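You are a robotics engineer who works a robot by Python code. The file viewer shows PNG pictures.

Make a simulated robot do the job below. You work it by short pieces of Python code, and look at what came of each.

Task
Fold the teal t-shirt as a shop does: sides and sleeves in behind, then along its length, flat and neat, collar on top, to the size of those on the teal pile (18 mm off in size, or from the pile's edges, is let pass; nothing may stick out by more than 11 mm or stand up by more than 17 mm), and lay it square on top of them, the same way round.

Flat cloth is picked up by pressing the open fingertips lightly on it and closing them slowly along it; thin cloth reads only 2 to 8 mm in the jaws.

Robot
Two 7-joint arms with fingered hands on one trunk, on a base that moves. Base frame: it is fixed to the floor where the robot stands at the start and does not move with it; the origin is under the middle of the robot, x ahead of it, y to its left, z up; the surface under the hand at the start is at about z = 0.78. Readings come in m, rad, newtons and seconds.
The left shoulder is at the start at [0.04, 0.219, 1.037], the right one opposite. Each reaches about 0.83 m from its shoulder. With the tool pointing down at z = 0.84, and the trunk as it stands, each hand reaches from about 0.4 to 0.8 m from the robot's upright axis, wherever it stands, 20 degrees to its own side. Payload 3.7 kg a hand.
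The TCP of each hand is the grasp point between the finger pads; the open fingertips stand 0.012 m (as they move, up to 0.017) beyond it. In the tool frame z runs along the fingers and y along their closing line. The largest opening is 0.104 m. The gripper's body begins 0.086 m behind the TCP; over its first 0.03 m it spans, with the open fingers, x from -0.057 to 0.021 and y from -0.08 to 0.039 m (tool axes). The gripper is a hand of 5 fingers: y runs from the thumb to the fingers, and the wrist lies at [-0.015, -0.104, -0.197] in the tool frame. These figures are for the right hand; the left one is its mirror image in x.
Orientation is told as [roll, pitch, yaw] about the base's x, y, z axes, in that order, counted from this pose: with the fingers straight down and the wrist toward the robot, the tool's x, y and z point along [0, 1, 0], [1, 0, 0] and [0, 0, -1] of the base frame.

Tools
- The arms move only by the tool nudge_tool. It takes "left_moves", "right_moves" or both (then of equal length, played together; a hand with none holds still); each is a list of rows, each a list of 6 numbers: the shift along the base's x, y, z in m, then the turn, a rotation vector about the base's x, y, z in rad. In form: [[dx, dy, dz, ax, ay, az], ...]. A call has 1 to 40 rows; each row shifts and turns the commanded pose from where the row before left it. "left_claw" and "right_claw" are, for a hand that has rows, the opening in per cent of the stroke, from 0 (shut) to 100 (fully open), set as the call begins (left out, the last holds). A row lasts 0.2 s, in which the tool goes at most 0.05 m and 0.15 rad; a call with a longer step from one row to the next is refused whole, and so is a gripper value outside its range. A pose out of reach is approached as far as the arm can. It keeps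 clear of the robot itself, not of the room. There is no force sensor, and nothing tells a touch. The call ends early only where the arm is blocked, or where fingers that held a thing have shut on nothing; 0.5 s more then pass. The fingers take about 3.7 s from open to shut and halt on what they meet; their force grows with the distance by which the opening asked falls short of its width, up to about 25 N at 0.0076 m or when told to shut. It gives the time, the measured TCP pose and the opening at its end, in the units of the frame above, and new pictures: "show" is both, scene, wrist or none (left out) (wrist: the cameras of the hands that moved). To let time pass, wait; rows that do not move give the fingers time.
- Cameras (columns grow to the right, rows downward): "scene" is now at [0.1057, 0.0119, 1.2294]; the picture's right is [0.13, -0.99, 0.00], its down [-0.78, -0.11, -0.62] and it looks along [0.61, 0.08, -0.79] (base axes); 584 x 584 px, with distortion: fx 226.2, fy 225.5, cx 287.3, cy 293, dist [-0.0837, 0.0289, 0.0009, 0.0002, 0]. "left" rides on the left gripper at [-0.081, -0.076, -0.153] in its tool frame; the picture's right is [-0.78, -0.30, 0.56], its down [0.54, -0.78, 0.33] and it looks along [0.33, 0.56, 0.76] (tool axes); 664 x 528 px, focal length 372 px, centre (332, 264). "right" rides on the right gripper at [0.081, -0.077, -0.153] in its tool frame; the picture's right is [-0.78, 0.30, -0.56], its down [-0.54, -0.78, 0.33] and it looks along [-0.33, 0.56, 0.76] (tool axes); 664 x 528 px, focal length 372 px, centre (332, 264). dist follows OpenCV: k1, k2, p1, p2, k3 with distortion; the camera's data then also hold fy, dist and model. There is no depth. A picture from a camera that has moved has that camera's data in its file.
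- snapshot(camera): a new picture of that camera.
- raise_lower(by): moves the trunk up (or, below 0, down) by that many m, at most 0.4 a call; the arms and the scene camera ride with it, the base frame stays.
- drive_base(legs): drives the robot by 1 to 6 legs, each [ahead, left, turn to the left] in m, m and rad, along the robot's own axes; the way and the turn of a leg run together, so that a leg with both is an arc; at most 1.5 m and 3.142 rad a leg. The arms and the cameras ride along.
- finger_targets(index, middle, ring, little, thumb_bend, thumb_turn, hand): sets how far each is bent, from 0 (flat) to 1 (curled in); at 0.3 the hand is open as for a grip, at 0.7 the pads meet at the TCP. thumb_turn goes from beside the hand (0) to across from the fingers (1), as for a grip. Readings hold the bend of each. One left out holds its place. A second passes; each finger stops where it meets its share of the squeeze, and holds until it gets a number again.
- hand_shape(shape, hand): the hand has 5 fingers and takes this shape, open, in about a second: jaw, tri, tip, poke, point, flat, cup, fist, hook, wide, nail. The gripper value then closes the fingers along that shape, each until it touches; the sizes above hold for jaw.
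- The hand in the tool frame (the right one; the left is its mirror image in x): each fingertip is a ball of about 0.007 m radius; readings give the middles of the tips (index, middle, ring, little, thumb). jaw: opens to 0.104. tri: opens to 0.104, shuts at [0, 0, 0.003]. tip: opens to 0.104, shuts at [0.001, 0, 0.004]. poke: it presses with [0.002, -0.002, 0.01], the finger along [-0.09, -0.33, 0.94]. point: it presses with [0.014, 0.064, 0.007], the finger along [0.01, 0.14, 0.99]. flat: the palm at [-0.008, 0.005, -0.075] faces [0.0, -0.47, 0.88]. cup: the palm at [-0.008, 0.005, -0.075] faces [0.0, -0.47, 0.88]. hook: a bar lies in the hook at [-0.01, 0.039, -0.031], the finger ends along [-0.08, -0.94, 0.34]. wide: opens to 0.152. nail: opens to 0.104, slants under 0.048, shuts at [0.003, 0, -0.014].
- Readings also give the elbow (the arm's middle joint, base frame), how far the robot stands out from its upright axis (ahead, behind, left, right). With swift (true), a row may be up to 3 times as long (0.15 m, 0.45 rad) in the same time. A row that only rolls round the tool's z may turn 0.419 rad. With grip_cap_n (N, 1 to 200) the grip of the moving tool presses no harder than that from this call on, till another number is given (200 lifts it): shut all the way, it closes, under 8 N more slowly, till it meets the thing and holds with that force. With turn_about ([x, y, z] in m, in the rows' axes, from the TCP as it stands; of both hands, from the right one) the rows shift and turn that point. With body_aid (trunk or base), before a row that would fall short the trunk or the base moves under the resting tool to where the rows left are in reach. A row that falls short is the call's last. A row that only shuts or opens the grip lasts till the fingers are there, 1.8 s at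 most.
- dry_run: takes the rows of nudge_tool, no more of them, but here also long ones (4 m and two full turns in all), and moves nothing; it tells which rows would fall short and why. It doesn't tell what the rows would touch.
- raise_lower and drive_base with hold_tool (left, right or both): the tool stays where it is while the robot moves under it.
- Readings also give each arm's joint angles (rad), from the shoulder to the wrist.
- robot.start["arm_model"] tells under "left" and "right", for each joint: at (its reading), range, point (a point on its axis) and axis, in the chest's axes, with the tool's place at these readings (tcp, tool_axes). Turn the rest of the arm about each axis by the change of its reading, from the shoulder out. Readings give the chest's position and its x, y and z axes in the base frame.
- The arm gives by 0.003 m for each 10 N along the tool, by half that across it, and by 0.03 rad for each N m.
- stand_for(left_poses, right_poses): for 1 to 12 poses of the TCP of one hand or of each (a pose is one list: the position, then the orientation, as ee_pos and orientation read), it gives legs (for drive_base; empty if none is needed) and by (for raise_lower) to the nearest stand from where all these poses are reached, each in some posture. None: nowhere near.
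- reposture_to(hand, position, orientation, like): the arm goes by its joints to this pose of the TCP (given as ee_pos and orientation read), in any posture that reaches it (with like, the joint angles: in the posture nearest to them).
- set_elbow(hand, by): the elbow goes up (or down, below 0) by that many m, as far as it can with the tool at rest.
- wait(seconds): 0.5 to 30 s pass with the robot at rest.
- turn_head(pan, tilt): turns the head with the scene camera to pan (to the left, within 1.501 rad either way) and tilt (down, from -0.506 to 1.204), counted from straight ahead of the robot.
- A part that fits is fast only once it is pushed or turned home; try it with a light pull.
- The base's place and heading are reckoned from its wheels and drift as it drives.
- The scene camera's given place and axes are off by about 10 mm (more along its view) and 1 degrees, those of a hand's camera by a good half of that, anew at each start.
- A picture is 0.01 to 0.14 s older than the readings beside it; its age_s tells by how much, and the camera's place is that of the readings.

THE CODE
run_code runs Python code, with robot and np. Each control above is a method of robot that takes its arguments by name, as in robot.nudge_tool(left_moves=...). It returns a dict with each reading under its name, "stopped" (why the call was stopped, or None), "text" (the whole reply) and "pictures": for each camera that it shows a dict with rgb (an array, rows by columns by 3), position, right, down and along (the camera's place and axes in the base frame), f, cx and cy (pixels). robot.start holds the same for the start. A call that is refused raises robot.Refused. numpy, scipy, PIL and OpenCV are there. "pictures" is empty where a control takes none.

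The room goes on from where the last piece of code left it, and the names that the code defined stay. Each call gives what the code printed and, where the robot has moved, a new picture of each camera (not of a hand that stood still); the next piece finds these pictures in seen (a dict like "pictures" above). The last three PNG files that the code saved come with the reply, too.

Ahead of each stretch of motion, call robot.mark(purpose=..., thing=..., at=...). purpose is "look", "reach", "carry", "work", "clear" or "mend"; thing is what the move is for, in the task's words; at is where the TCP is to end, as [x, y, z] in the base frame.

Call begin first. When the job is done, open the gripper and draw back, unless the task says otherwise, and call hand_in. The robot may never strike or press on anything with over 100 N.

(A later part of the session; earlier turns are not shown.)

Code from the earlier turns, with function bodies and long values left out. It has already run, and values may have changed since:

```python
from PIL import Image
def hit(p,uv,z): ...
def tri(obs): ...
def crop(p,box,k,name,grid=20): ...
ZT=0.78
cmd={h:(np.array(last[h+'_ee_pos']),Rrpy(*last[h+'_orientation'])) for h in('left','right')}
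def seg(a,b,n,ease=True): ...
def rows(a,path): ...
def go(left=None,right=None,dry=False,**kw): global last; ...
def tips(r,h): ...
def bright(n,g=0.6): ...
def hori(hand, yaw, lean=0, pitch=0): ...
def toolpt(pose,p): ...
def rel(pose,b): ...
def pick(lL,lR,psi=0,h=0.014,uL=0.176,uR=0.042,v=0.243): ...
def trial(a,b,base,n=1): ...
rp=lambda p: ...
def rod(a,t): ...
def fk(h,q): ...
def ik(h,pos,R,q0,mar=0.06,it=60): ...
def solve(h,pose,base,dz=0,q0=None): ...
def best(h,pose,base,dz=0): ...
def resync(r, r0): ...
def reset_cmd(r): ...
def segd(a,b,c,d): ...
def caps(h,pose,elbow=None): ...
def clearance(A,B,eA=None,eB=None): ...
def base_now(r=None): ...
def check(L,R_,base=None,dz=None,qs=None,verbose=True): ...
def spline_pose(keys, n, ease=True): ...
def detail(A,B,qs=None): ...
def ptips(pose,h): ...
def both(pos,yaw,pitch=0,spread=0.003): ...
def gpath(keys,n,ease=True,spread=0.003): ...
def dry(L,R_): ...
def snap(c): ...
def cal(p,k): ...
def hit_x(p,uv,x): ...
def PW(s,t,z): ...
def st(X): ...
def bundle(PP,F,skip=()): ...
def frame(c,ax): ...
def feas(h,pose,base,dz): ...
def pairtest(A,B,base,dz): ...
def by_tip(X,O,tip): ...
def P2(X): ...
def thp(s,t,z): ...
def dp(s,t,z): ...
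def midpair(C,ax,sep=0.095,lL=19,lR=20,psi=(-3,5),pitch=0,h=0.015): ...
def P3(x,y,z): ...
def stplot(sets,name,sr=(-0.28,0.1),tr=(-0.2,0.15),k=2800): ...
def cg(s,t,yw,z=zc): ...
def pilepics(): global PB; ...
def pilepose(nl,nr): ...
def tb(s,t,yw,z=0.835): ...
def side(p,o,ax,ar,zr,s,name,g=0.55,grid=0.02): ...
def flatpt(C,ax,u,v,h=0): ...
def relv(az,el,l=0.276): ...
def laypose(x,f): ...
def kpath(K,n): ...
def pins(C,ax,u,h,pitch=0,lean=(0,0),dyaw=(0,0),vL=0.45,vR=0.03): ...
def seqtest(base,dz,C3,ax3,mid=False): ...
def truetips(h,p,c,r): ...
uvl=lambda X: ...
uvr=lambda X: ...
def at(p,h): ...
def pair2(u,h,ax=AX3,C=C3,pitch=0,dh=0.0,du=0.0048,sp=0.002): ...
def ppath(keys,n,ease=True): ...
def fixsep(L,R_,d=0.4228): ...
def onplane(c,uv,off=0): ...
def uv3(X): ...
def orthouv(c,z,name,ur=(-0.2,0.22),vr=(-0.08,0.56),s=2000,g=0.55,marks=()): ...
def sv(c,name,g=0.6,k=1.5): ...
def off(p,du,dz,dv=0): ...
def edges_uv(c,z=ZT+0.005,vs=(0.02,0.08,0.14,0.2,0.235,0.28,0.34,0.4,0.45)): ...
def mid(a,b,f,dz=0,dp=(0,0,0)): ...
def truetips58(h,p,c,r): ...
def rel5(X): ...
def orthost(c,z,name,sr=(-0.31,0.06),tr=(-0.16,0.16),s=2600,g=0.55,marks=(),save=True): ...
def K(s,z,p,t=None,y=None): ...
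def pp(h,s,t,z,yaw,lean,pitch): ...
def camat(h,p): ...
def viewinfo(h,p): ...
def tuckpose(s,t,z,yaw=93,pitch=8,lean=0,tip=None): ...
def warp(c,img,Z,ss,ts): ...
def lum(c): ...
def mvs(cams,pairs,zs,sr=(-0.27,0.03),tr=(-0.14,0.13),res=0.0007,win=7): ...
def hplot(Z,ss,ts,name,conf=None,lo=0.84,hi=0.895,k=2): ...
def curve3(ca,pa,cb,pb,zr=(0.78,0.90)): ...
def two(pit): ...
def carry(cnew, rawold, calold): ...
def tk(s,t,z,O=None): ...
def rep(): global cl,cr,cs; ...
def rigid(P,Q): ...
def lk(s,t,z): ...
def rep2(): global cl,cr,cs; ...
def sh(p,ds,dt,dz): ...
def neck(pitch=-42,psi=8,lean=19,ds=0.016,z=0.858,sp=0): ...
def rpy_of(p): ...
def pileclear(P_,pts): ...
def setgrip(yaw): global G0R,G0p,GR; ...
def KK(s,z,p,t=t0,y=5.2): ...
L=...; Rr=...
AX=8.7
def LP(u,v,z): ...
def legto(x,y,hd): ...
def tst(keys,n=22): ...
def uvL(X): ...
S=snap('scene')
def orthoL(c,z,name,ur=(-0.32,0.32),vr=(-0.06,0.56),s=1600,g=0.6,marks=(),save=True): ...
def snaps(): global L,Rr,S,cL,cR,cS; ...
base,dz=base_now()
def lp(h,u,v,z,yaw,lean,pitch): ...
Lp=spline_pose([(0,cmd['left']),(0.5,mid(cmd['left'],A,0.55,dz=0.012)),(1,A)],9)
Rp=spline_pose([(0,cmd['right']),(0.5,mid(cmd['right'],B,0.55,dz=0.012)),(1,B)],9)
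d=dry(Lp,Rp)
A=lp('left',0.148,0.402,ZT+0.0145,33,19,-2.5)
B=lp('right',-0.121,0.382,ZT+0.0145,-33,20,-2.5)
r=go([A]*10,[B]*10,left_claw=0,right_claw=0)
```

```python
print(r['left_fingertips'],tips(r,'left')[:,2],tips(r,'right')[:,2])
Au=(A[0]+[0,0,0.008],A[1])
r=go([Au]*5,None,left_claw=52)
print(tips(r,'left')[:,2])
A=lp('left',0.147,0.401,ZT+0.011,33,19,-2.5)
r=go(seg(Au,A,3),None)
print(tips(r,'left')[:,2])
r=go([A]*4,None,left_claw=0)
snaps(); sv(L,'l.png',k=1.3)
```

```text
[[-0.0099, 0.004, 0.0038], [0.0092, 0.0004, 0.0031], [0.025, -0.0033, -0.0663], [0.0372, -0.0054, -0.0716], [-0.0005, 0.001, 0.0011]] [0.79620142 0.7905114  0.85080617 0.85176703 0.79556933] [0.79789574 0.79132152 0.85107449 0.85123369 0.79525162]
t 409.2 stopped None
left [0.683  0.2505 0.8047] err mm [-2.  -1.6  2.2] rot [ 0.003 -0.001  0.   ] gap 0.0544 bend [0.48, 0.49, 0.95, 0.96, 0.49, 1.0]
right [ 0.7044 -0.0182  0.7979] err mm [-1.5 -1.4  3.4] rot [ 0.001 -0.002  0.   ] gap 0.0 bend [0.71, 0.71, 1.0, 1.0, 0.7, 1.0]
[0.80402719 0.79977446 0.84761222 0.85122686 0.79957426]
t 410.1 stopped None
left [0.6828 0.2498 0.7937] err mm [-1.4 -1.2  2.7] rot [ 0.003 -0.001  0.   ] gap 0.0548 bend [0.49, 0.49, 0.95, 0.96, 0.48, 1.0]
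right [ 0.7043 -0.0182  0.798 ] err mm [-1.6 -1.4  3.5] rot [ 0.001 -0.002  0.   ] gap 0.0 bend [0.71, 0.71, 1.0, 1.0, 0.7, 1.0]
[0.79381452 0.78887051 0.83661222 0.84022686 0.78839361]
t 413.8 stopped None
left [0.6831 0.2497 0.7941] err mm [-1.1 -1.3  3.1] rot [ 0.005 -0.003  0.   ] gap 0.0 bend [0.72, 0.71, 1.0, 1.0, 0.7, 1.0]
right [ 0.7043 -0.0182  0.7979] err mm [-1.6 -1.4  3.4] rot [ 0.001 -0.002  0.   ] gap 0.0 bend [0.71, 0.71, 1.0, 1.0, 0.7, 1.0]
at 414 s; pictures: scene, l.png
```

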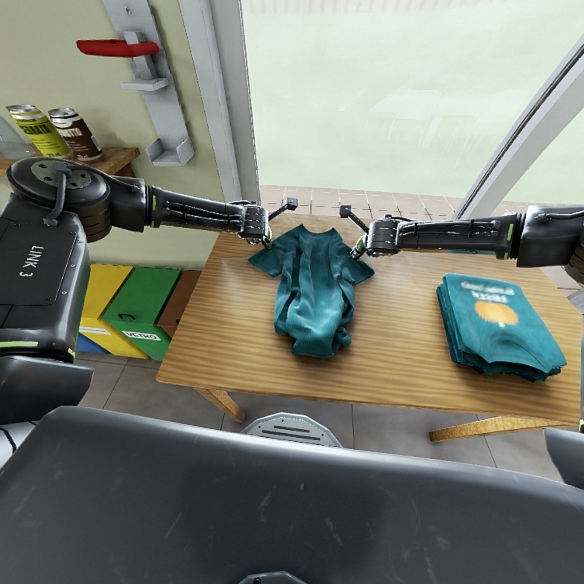

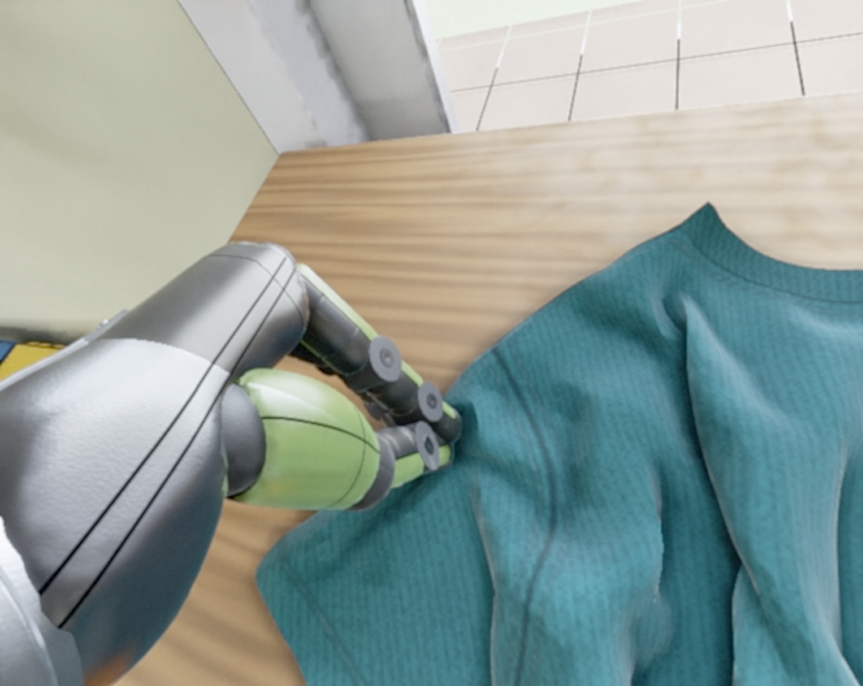

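```python
def wide(u,v,z,yaw,lean,pitch,uc=0): return (lp('left',uc+u,v,z,yaw,lean,pitch),lp('right',uc-u,v,z,-yaw,lean,pitch))
keys=[(cmd['left'],cmd['right']),wide(0.158,0.37,0.87,24,18,-4,0.008),wide(0.182,0.27,1.0,10,16,-6),wide(0.186,0.12,1.15,2,15,-8),wide(0.186,0.03,1.25,0,15,-8)]
Lp,Rp=ppath(keys,22)
print(np.abs(np.array(rows(cmd['left'],Lp))).max(0),np.abs(np.array(rows(cmd['right'],Rp))).max(0))
o,q=check(Lp,Rp); print(q); d=dry(Lp,Rp); print(d)
if 'every row' in d:
    robot.mark(purpose='mend',thing='teal t-shirt',at=[float(x) for x in LP(0,0.03,1.25)])
    r=go(Lp,Rp); print(r['right_joint angles'],r['left_joint angles'],r['left_elbow'],r['right_elbow'])
    snaps(); sv(S,'s.png',k=1.8)
```

```text
[0.02424042 0.00407704 0.02500415 0.00938338 0.00607219 0.04901188] [0.0241715  0.00949079 0.02505157 0.0107192  0.00748734 0.04903648]
[(0, 0, 99), (0, 0, 112), (0, 0, 126), (0, 0, 141), (0, 0, 154), (0, 0, 169), (0, 0, 184), (0, 0, 198), (0, 0, 211), (0, 0, 221), (0, 0, 229), (0, 0, 234), (0, 0, 238), (0, 0, 241), (0, 0, 243), (0, 0, 245), (0, 0, 248), (0, 0, 250), (0, 0, 251), (0, 0, 252), (0, 0, 253), (0, 0, 253)]
{'left': array([ 2.90706   ,  0.92683391, -1.56388542,  1.9475602 ,  2.1225454 ,
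       -1.68227493,  1.28979395]), 'right': array([ 2.90706   ,  1.06218398, -1.62359373,  1.90637249,  2.11516678,
       -1.68848676,  1.06284916])}
every row is in reach
t 419.4 stopped None
left [0.3099 0.2322 1.2518] err mm [-1.6 -1.2  1.8] rot [0.004 0.    0.001] gap 0.0 bend [0.71, 0.71, 1.0, 1.0, 0.7, 1.0]
right [ 0.3668 -0.1354  1.2514] err mm [-1.  -1.1  1.4] rot [ 0.001 -0.002 -0.005] gap 0.0 bend [0.7, 0.72, 1.0, 1.0, 0.7, 1.0]
[2.714, 1.056, -1.37, 1.902, 2.054, -1.789, 1.117] [2.763, 0.906, -1.379, 1.937, 2.072, -1.766, 1.335] [0.1341, 0.5119, 1.251] [0.239, -0.4251, 1.213]
at 420 s; pictures: scene, right, left, s.png
```

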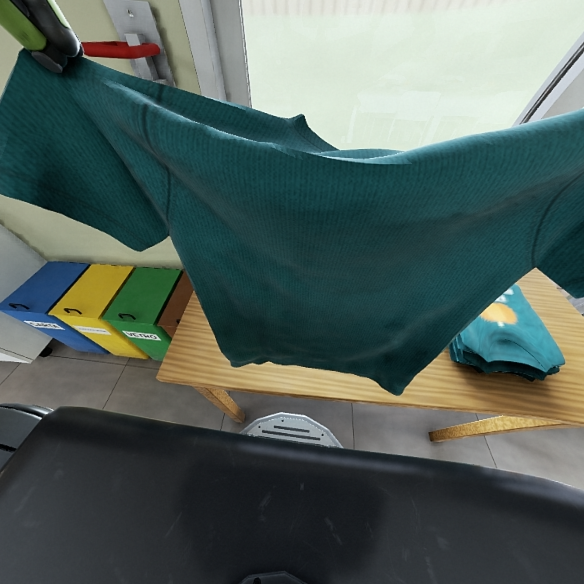

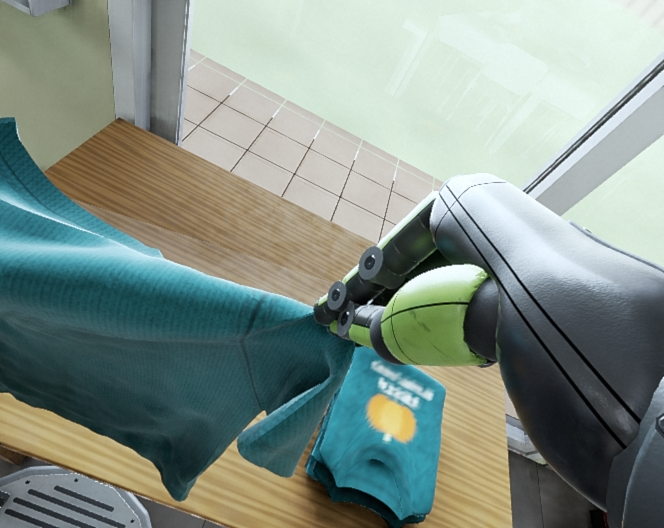

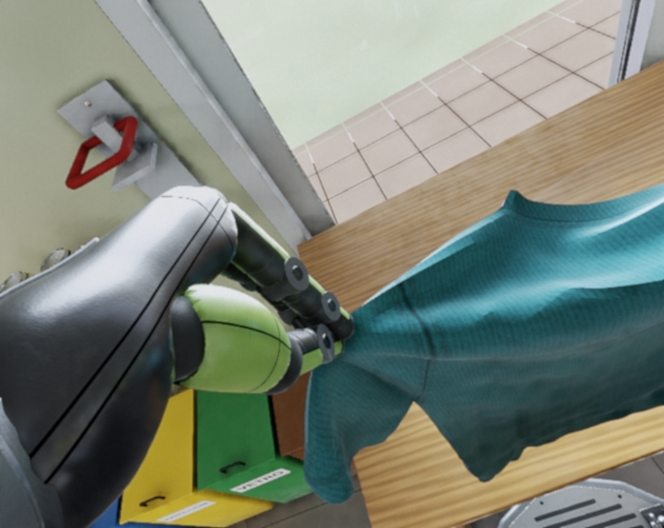

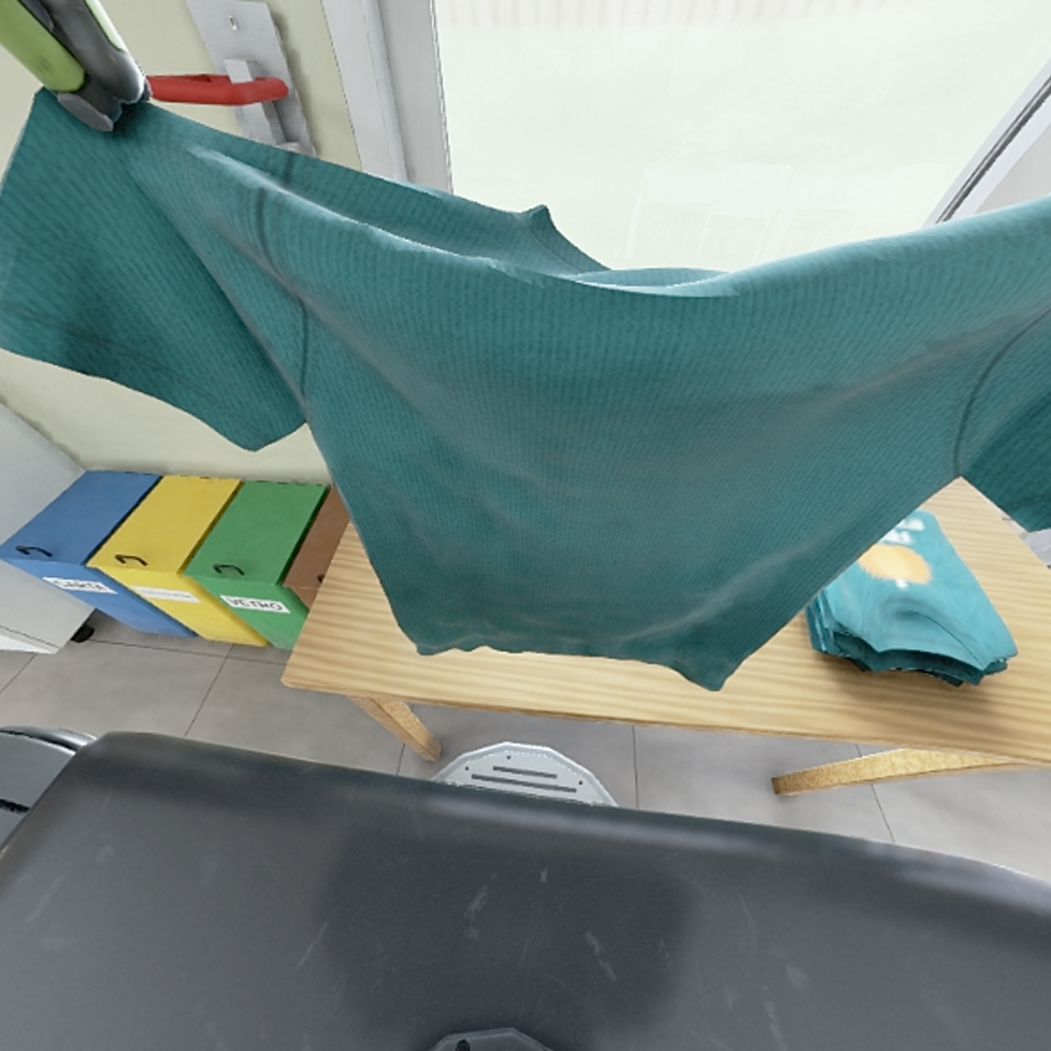

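```python
for n,obs in dict(hemL=[(cS,(234,366)),(cL,(487,482))],hemR=[(cS,(398,395)),(cR,(178,500))],pitL=[(cS,(169,235)),(cL,(414,402))],pitR=[(cS,(535,266)),(cR,(262,411))],shL=[(cS,(161,83)),(cL,(402,280))],neckL=[(cS,(301,114)),(cL,(512,190))]).items():
    X,e_=tri(obs); print(n,uvL(X).round(3),X[2].round(3),np.round(e_,4))
print(uvL(tips(r,'left')[[0,1,4]]),uvL(tips(r,'right')[[0,1,4]]))
```

```text
hemL [0.146 0.   ] 0.848 [0.0014 0.0014]
hemR [-0.155 -0.017] 0.831 [0.001 0.001]
pitL [0.169 0.029] 1.118 [0.0001 0.0001]
pitR [-0.178  0.027] 1.116 [0.0001 0.0001]
shL [0.141 0.056] 1.229 [0.0022 0.0022]
neckL [0.047 0.104] 1.204 [0.0023 0.0023]
[[0.17828056 0.02667486]
 [0.19299711 0.03188889]
 [0.18661556 0.02345901]] [[-0.17776874  0.02934016]
 [-0.19784042  0.02792249]
 [-0.18619266  0.03027182]]
at 420 s; pictures: none, as the robot has not moved
```

```python
keys=[(cmd['left'],cmd['right']),wide(0.194,0.018,1.215,0,15,-10),wide(0.195,0.05,1.165,0,15,-10),wide(0.196,0.17,1.07,0,15,-8),wide(0.196,0.29,0.955,2,15,-4),wide(0.196,0.375,0.865,4,16,0)]
Lp,Rp=ppath(keys,24)
o,q=check(Lp,Rp,verbose=False); print(np.array(o).max(0),q); d=dry(Lp,Rp); print(d)
if 'every row' in d:
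    robot.mark(purpose='mend',thing='teal t-shirt',at=[float(x) for x in LP(0,0.425,0.80)])
    r=go(Lp,Rp); print(r['right_joint angles'],r['left_joint angles'],r['left_elbow'],r['right_elbow'])
    snaps(); sv(S,'s.png',k=1.8)
```

```text
[  0   0 273] {'left': array([ 1.78445543,  0.78721613, -1.89502075,  1.6068508 ,  1.25550035,
       -0.82943111,  1.19919138]), 'right': array([ 1.75387094,  0.8090846 , -1.86355363,  1.49834304,  1.39803106,
       -0.78132543,  0.93707667])}
every row is in reach
t 427.9 stopped None
left [0.6499 0.2941 0.8663] err mm [-1.1 -1.4  1.3] rot [ 0.002 -0.002  0.003] gap 0.0 bend [0.71, 0.7, 1.0, 1.0, 0.7, 1.0]
right [ 0.7092 -0.0929  0.8665] err mm [-1.1 -0.9  1.5] rot [-0.001 -0.002 -0.003] gap 0.0 bend [0.68, 0.74, 1.0, 1.0, 0.7, 1.0]
[1.724, 0.84, -1.801, 1.531, 1.358, -0.822, 0.949] [1.74, 0.799, -1.815, 1.63, 1.22, -0.881, 1.201] [0.293, 0.507, 1.0888] [0.3891, -0.3631, 1.0841]
at 428 s; pictures: scene, right, left, s.png
```

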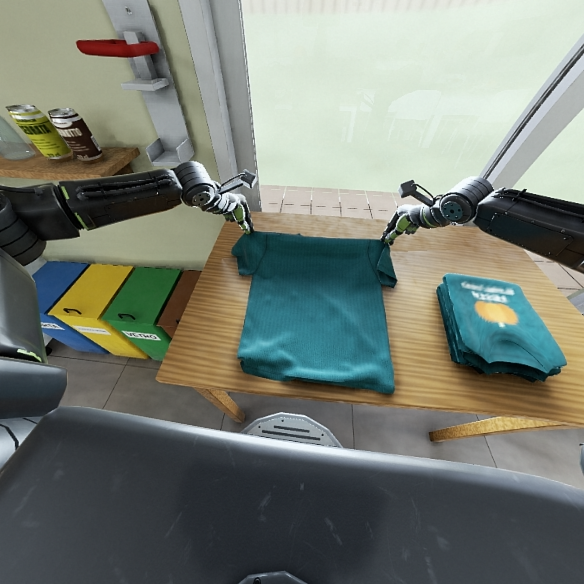

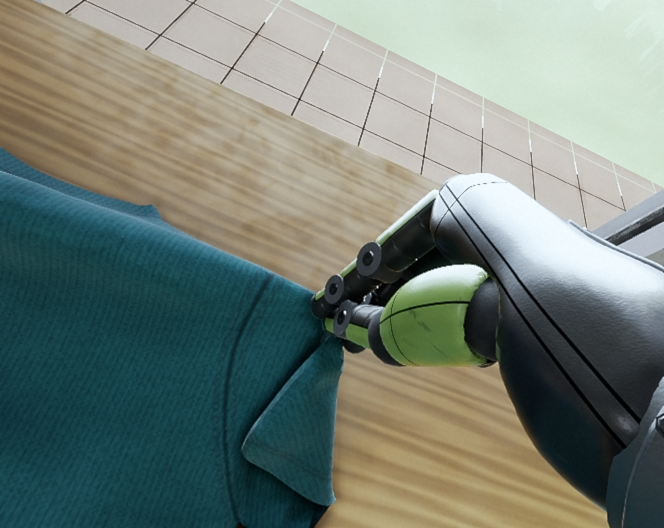

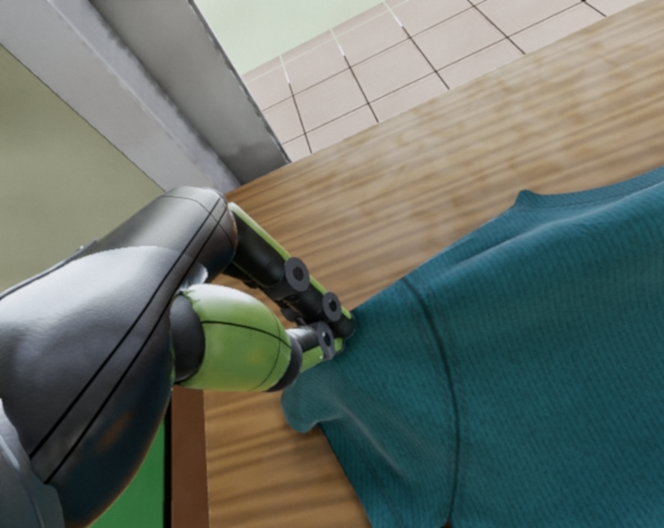

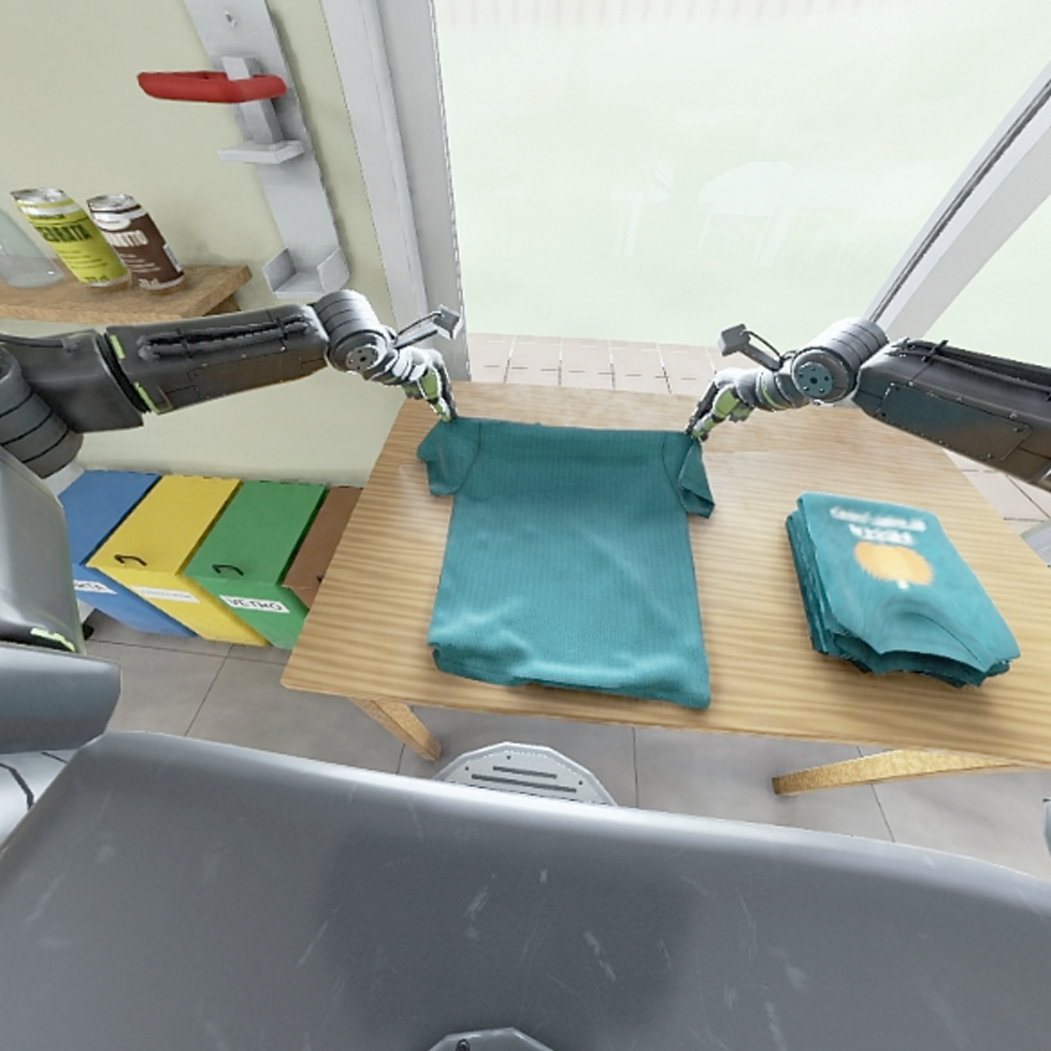

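```python
orthoL(cS,0.785,'o.png'); crop(S,(225,330,405,405),6,'c.png',grid=0); bright('c.png')
for n,obs in dict(neckL=[(cL,(522,190)),(cS,(290,234))]).items():
    X,e_=tri(obs); print(n,uvL(X).round(3),X[2].round(3),np.round(e_,4))
for z in(0.80,0.82,0.84,0.86): print(z,uvL(hit(cL,(522,190),z)).round(3),uvL(hit(cR,(155,205),z)).round(3))
```

```text
neckL [0.074 0.423] 0.84 [0.0092 0.0092]
0.8 [0.049 0.458] [-0.062  0.448]
0.82 [0.058 0.445] [-0.07   0.435]
0.84 [0.066 0.431] [-0.077  0.423]
0.86 [0.075 0.418] [-0.085  0.411]
at 428 s; pictures: o.png, c.png
```

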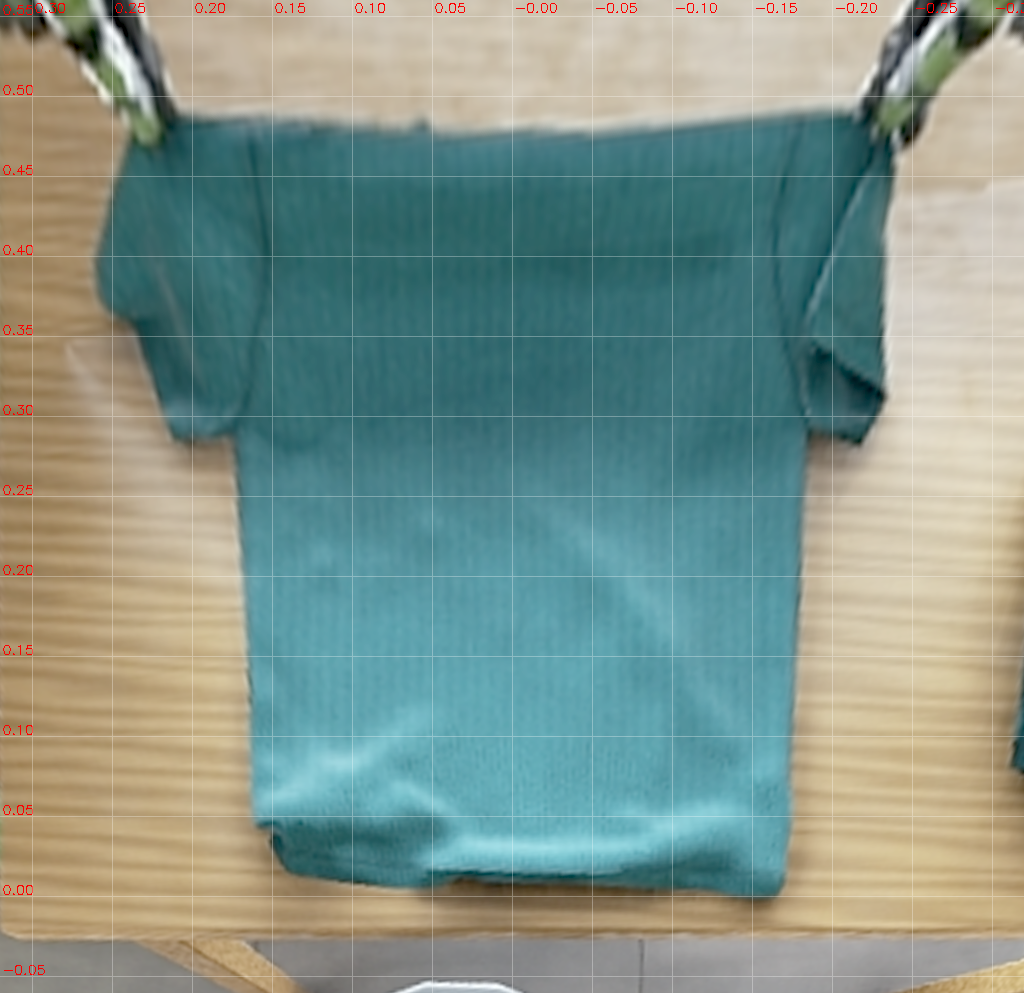

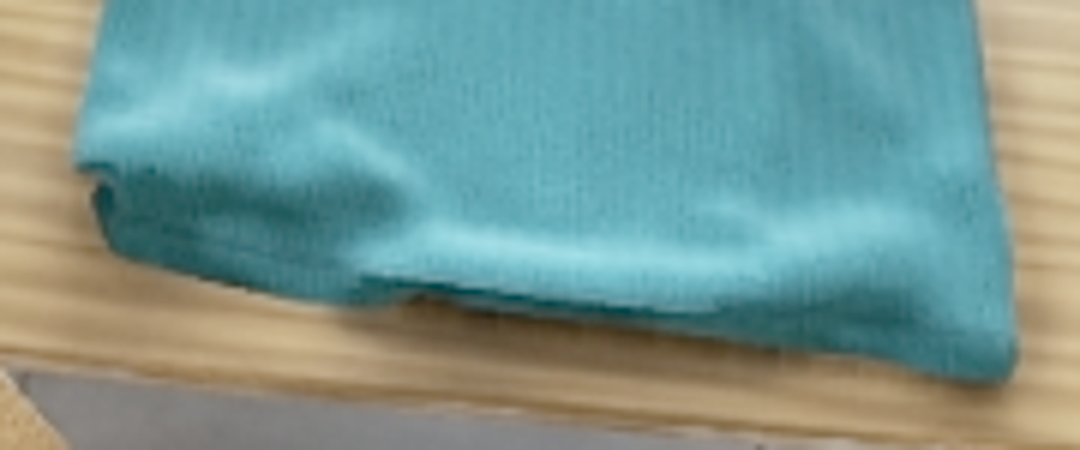

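```python
keys=[(cmd['left'],cmd['right']),wide(0.195,0.418,0.856,4,16,-4)]
Lp,Rp=ppath(keys,6); r=go(Lp,Rp)
snaps(); orthoL(cS,0.785,'o.png'); crop(S,(225,325,405,400),6,'c.png',grid=0); bright('c.png')
```

```text
t 429.8 stopped None
left [0.6925 0.3    0.8577] err mm [-1.2 -1.   1.7] rot [ 0.006 -0.002  0.003] gap 0.0 bend [0.71, 0.7, 1.0, 1.0, 0.7, 1.0]
right [ 0.7515 -0.0861  0.8581] err mm [-1.2 -1.6  2.1] rot [-0.002  0.001 -0.   ] gap 0.0 bend [0.68, 0.74, 1.0, 1.0, 0.7, 1.0]
at 430 s; pictures: scene, right, left, o.png, c.png
```

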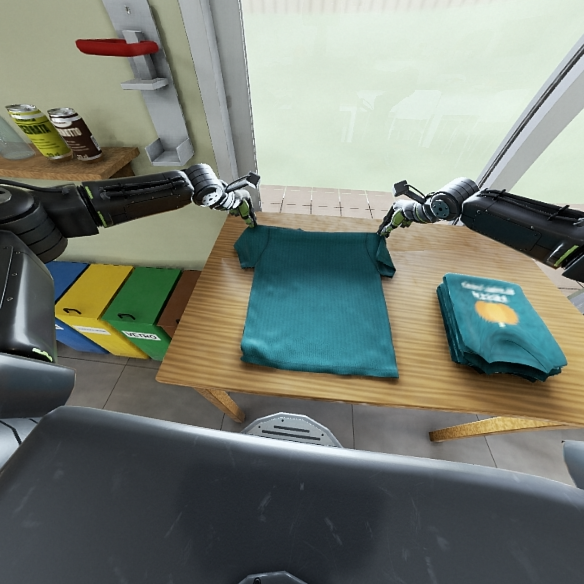

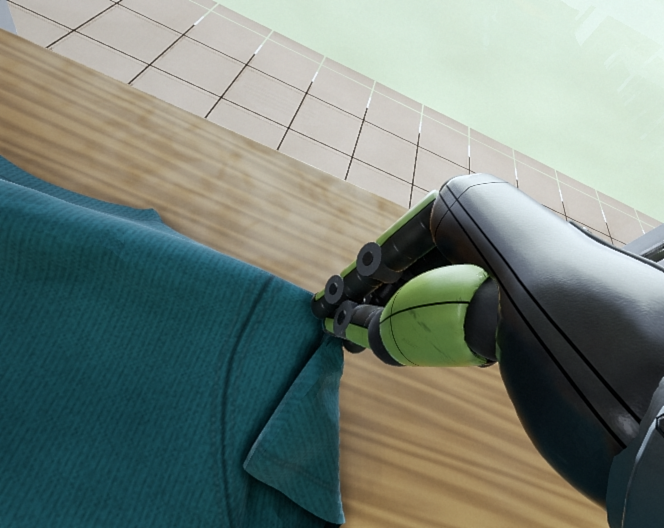

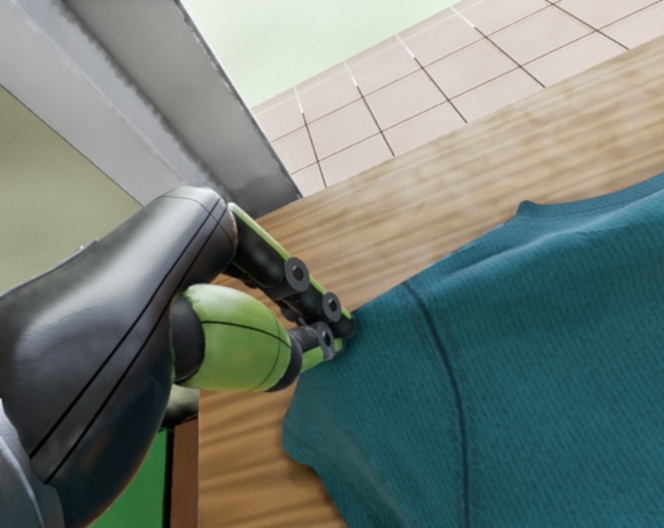

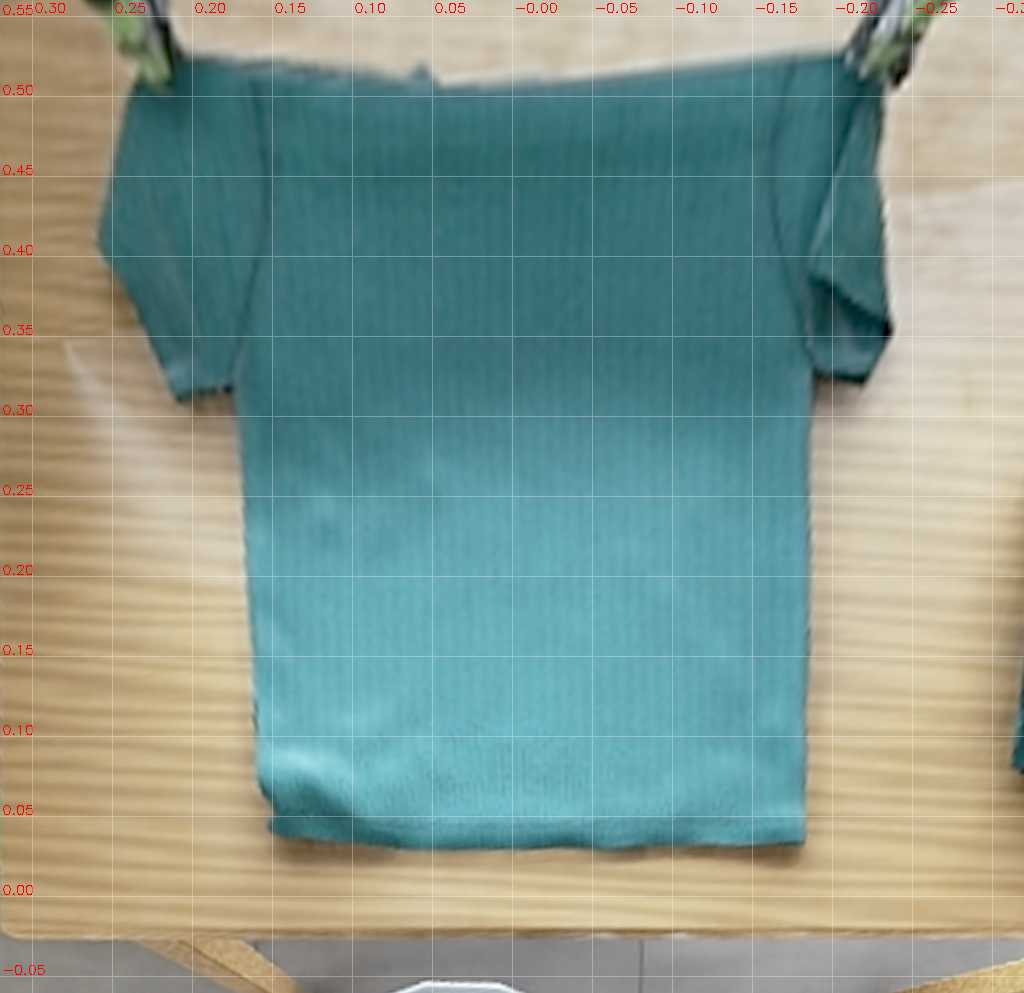

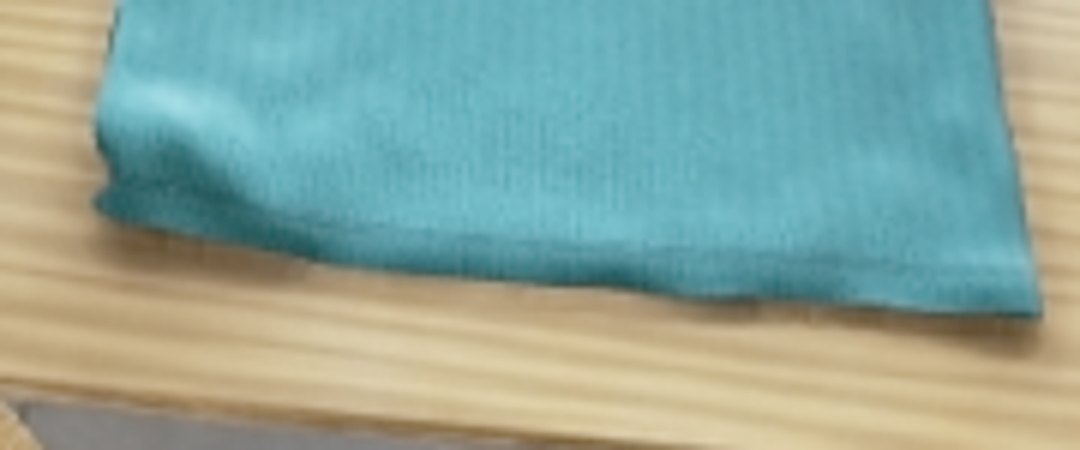

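```python
keys=[(cmd['left'],cmd['right']),wide(0.194,0.424,0.825,6,17,-4),wide(0.194,0.426,0.802,8,18,-3)]
Lp,Rp=ppath(keys,6); r=go(Lp,Rp)
keys=[keys[-1],wide(0.197,0.428,0.812,8,18,-3),wide(0.215,0.42,0.87,0,16,-3)]
Lp,Rp=ppath(keys,7); Lp=[cmd['left']]*2+Lp; Rp=[cmd['right']]*2+Rp
r=go(Lp,Rp,left_claw=42,right_claw=42)
snaps(); orthoL(cS,0.785,'o.png')
```

```text
t 432.1 stopped None
left [0.7002 0.2997 0.8037] err mm [-1.6 -1.5  1.7] rot [-0.002 -0.004  0.003] gap 0.0 bend [0.71, 0.7, 1.0, 1.0, 0.7, 1.0]
right [ 0.759  -0.0837  0.8039] err mm [-1.4 -1.4  1.9] rot [-0.002 -0.005  0.004] gap 0.0 bend [0.68, 0.74, 1.0, 1.0, 0.7, 1.0]
t 435.2 stopped None
left [0.691  0.3198 0.8724] err mm [-1.6 -1.3  2.4] rot [ 0.    -0.002  0.   ] gap 0.0444 bend [0.53, 0.53, 0.95, 0.96, 0.53, 1.0]
right [ 0.756  -0.1056  0.8722] err mm [-1.7 -1.6  2.2] rot [ 0.002 -0.003 -0.002] gap 0.0432 bend [0.53, 0.53, 0.95, 0.96, 0.54, 1.0]
at 435 s; pictures: scene, right, left, o.png
```

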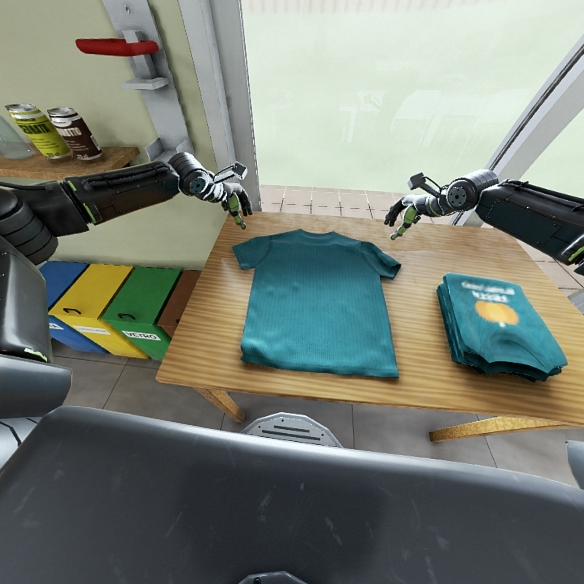

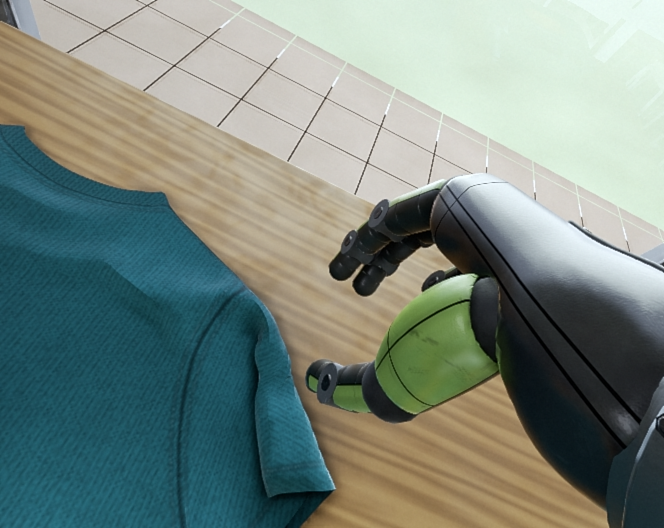

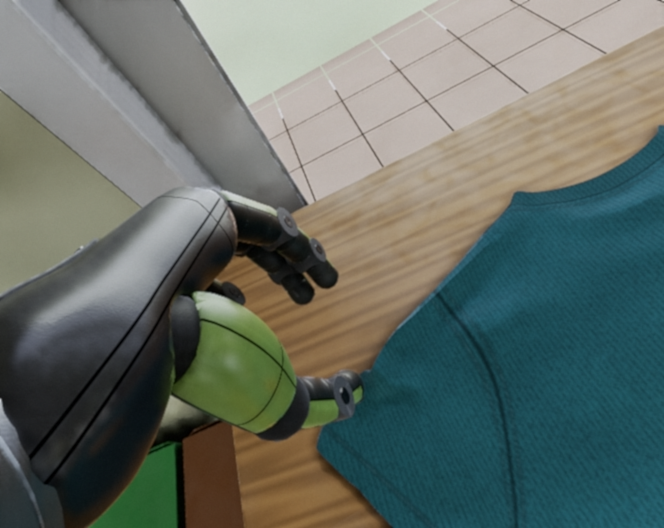

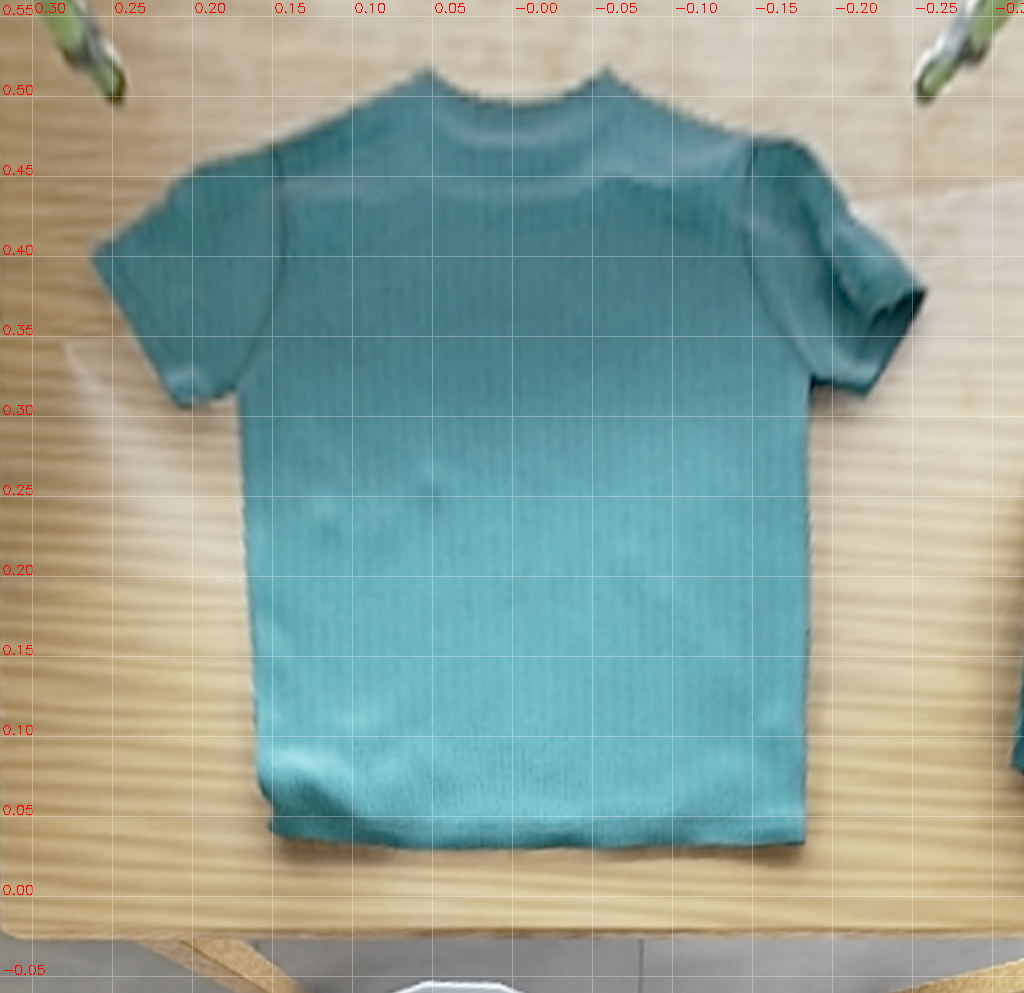

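```python
crop(S,(350,225,420,295),12,'c.png',grid=10); bright('c.png')
crop(Rr,(170,270,400,528),4,'c2.png',grid=20); bright('c2.png')
crop(S,(225,325,295,385),12,'c3.png',grid=10); bright('c3.png')
for n,uv,c in [('nL',(515,192),cL),('nR',(164,193),cR),('nL_r',(23,126),cR),('nR_l',(659,126),cL),('slvL',(319,445),cL),('shL',(437,292),cL)]:
    print(n,uvL(hit(c,uv,0.785)).round(3))
print(tri([(cL,(515,192)),(cR,(23,126))]),tri([(cL,(659,126)),(cR,(164,193))]))
```

```text
nL [0.055 0.514]
nR [-0.065  0.517]
nL_r [0.049 0.518]
nR_l [-0.059  0.514]
slvL [0.262 0.394]
shL [0.146 0.461]
(array([0.81514946, 0.17507649, 0.78095081]), [0.0017836230842295689, 0.0017836230842295908]) (array([0.83118288, 0.06076022, 0.78153316]), [0.0011816312462560223, 0.001181631246255764])
at 435 s; pictures: c.png, c2.png, c3.png
```

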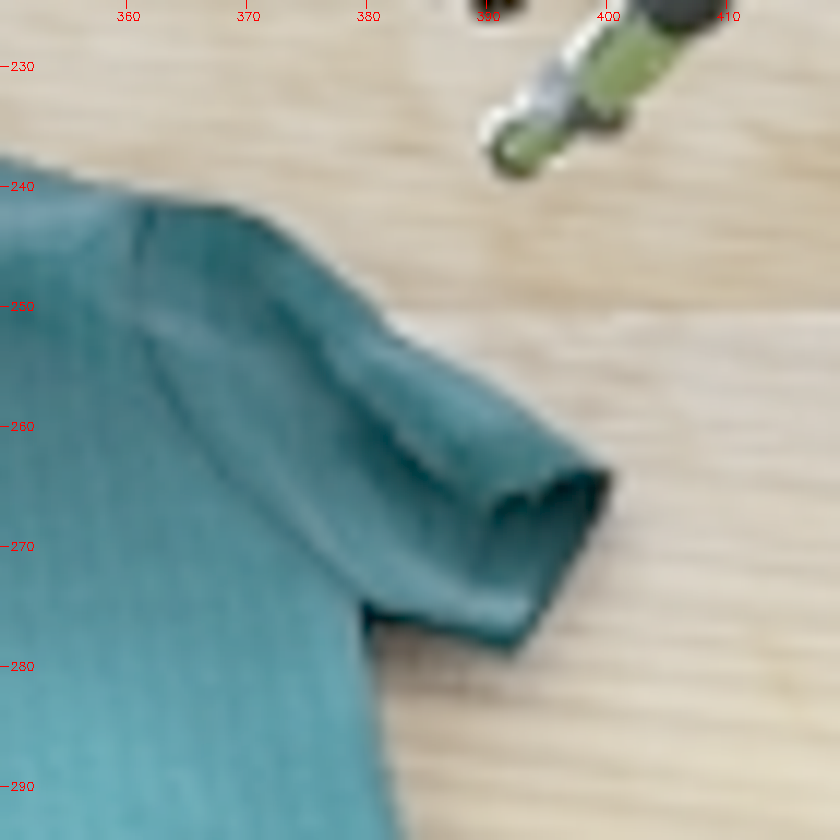

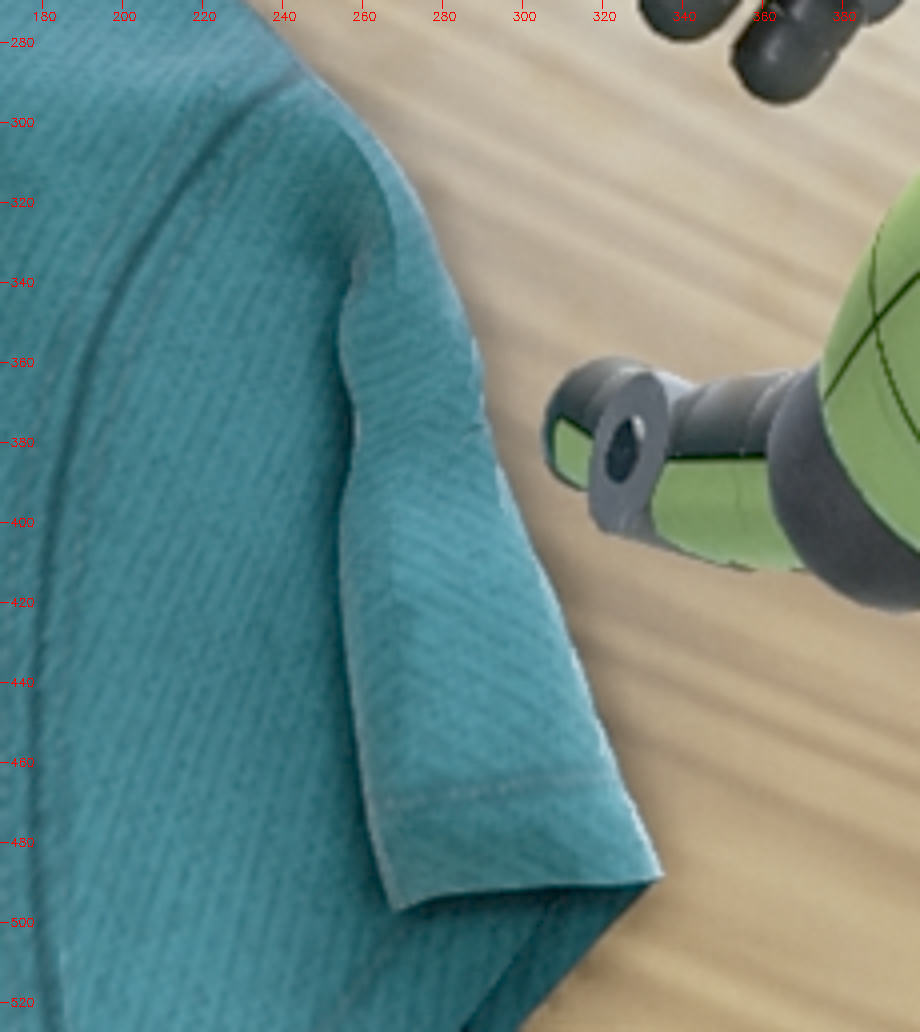

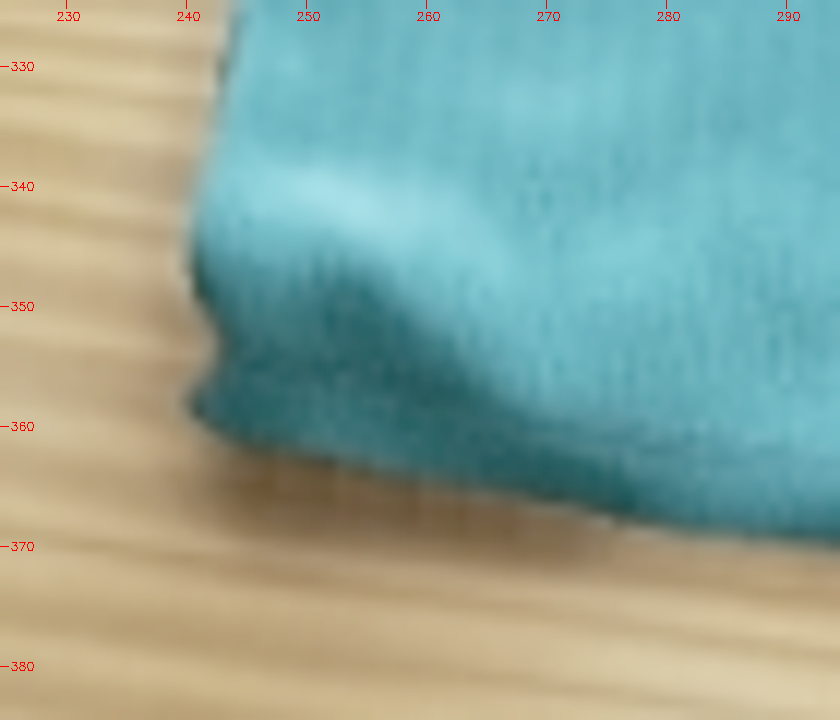

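```python
for n,obs in dict(corner=[(cS,(389.3,266.7)),(cR,(268,496))],fold=[(cS,(400.2,263.7)),(cR,(335,488))],sh=[(cS,(362,240.8)),(cR,(245,286))]).items():
    X,e_=tri(obs); print(n,uvL(X).round(3),X[2].round(3),np.round(e_,4))
for uv in [(392.3,279),(379.5,275.5),(398,377.5),(240,358)]: print(uvL(hit(cS,uv,0.783)).round(3))
base,dz=base_now()
def seq_right(lnR,lnL,yR0,yR1,pR1,pL1,yL=-90):
    K_=[(lp('left',-0.185,0.05,0.792,yL,lnL,-3),lp('right',-0.262,0.385,0.792,yR0,lnR,0)),
        (lp('left',-0.105,0.05,0.85,yL,lnL,pL1/2),lp('right',-0.105,0.385,0.92,(yR0+yR1)/2,lnR,pR1/2)),
        (lp('left',-0.045,0.05,0.805,yL,lnL,pL1),lp('right',0.045,0.385,0.81,yR1,lnR,pR1))]
    return K_
for lnR in(0,-15):
  for lnL in (0,15):
    for pR1 in (0,15):
      print(lnR,lnL,pR1,[pairtest(A,B,base,dz) for A,B in seq_right(lnR,lnL,70,90,pR1,-25)])
```

```text
corner [-0.218  0.352] 0.794 [0.0018 0.0018]
fold [-0.254  0.367] 0.796 [0.0023 0.0023]
sh [-0.153  0.47 ] 0.787 [0.0018 0.0018]
[-0.222  0.315]
[-0.187  0.324]
[-0.183  0.033]
[0.154 0.044]
0 0 0 [(0, 0, 106), (0, 0, 130), (0, 5, 97)]
0 0 15 [(0, 0, 106), (0, 0, 122), (0, 14, 91)]
0 15 0 [(0, 0, 111), (0, 0, 131), (0, 5, 95)]
0 15 15 [(0, 0, 111), (0, 0, 123), (0, 14, 91)]
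-15 0 0 [(0, 0, 138), (0, 0, 160), (0, 0, 133)]
-15 0 15 [(0, 0, 138), (0, 0, 154), (0, 0, 118)]
-15 15 0 [(0, 0, 131), (0, 0, 153), (0, 0, 123)]
-15 15 15 [(0, 0, 131), (0, 0, 152), (0, 0, 112)]
at 435 s; pictures: none, as the robot has not moved
```

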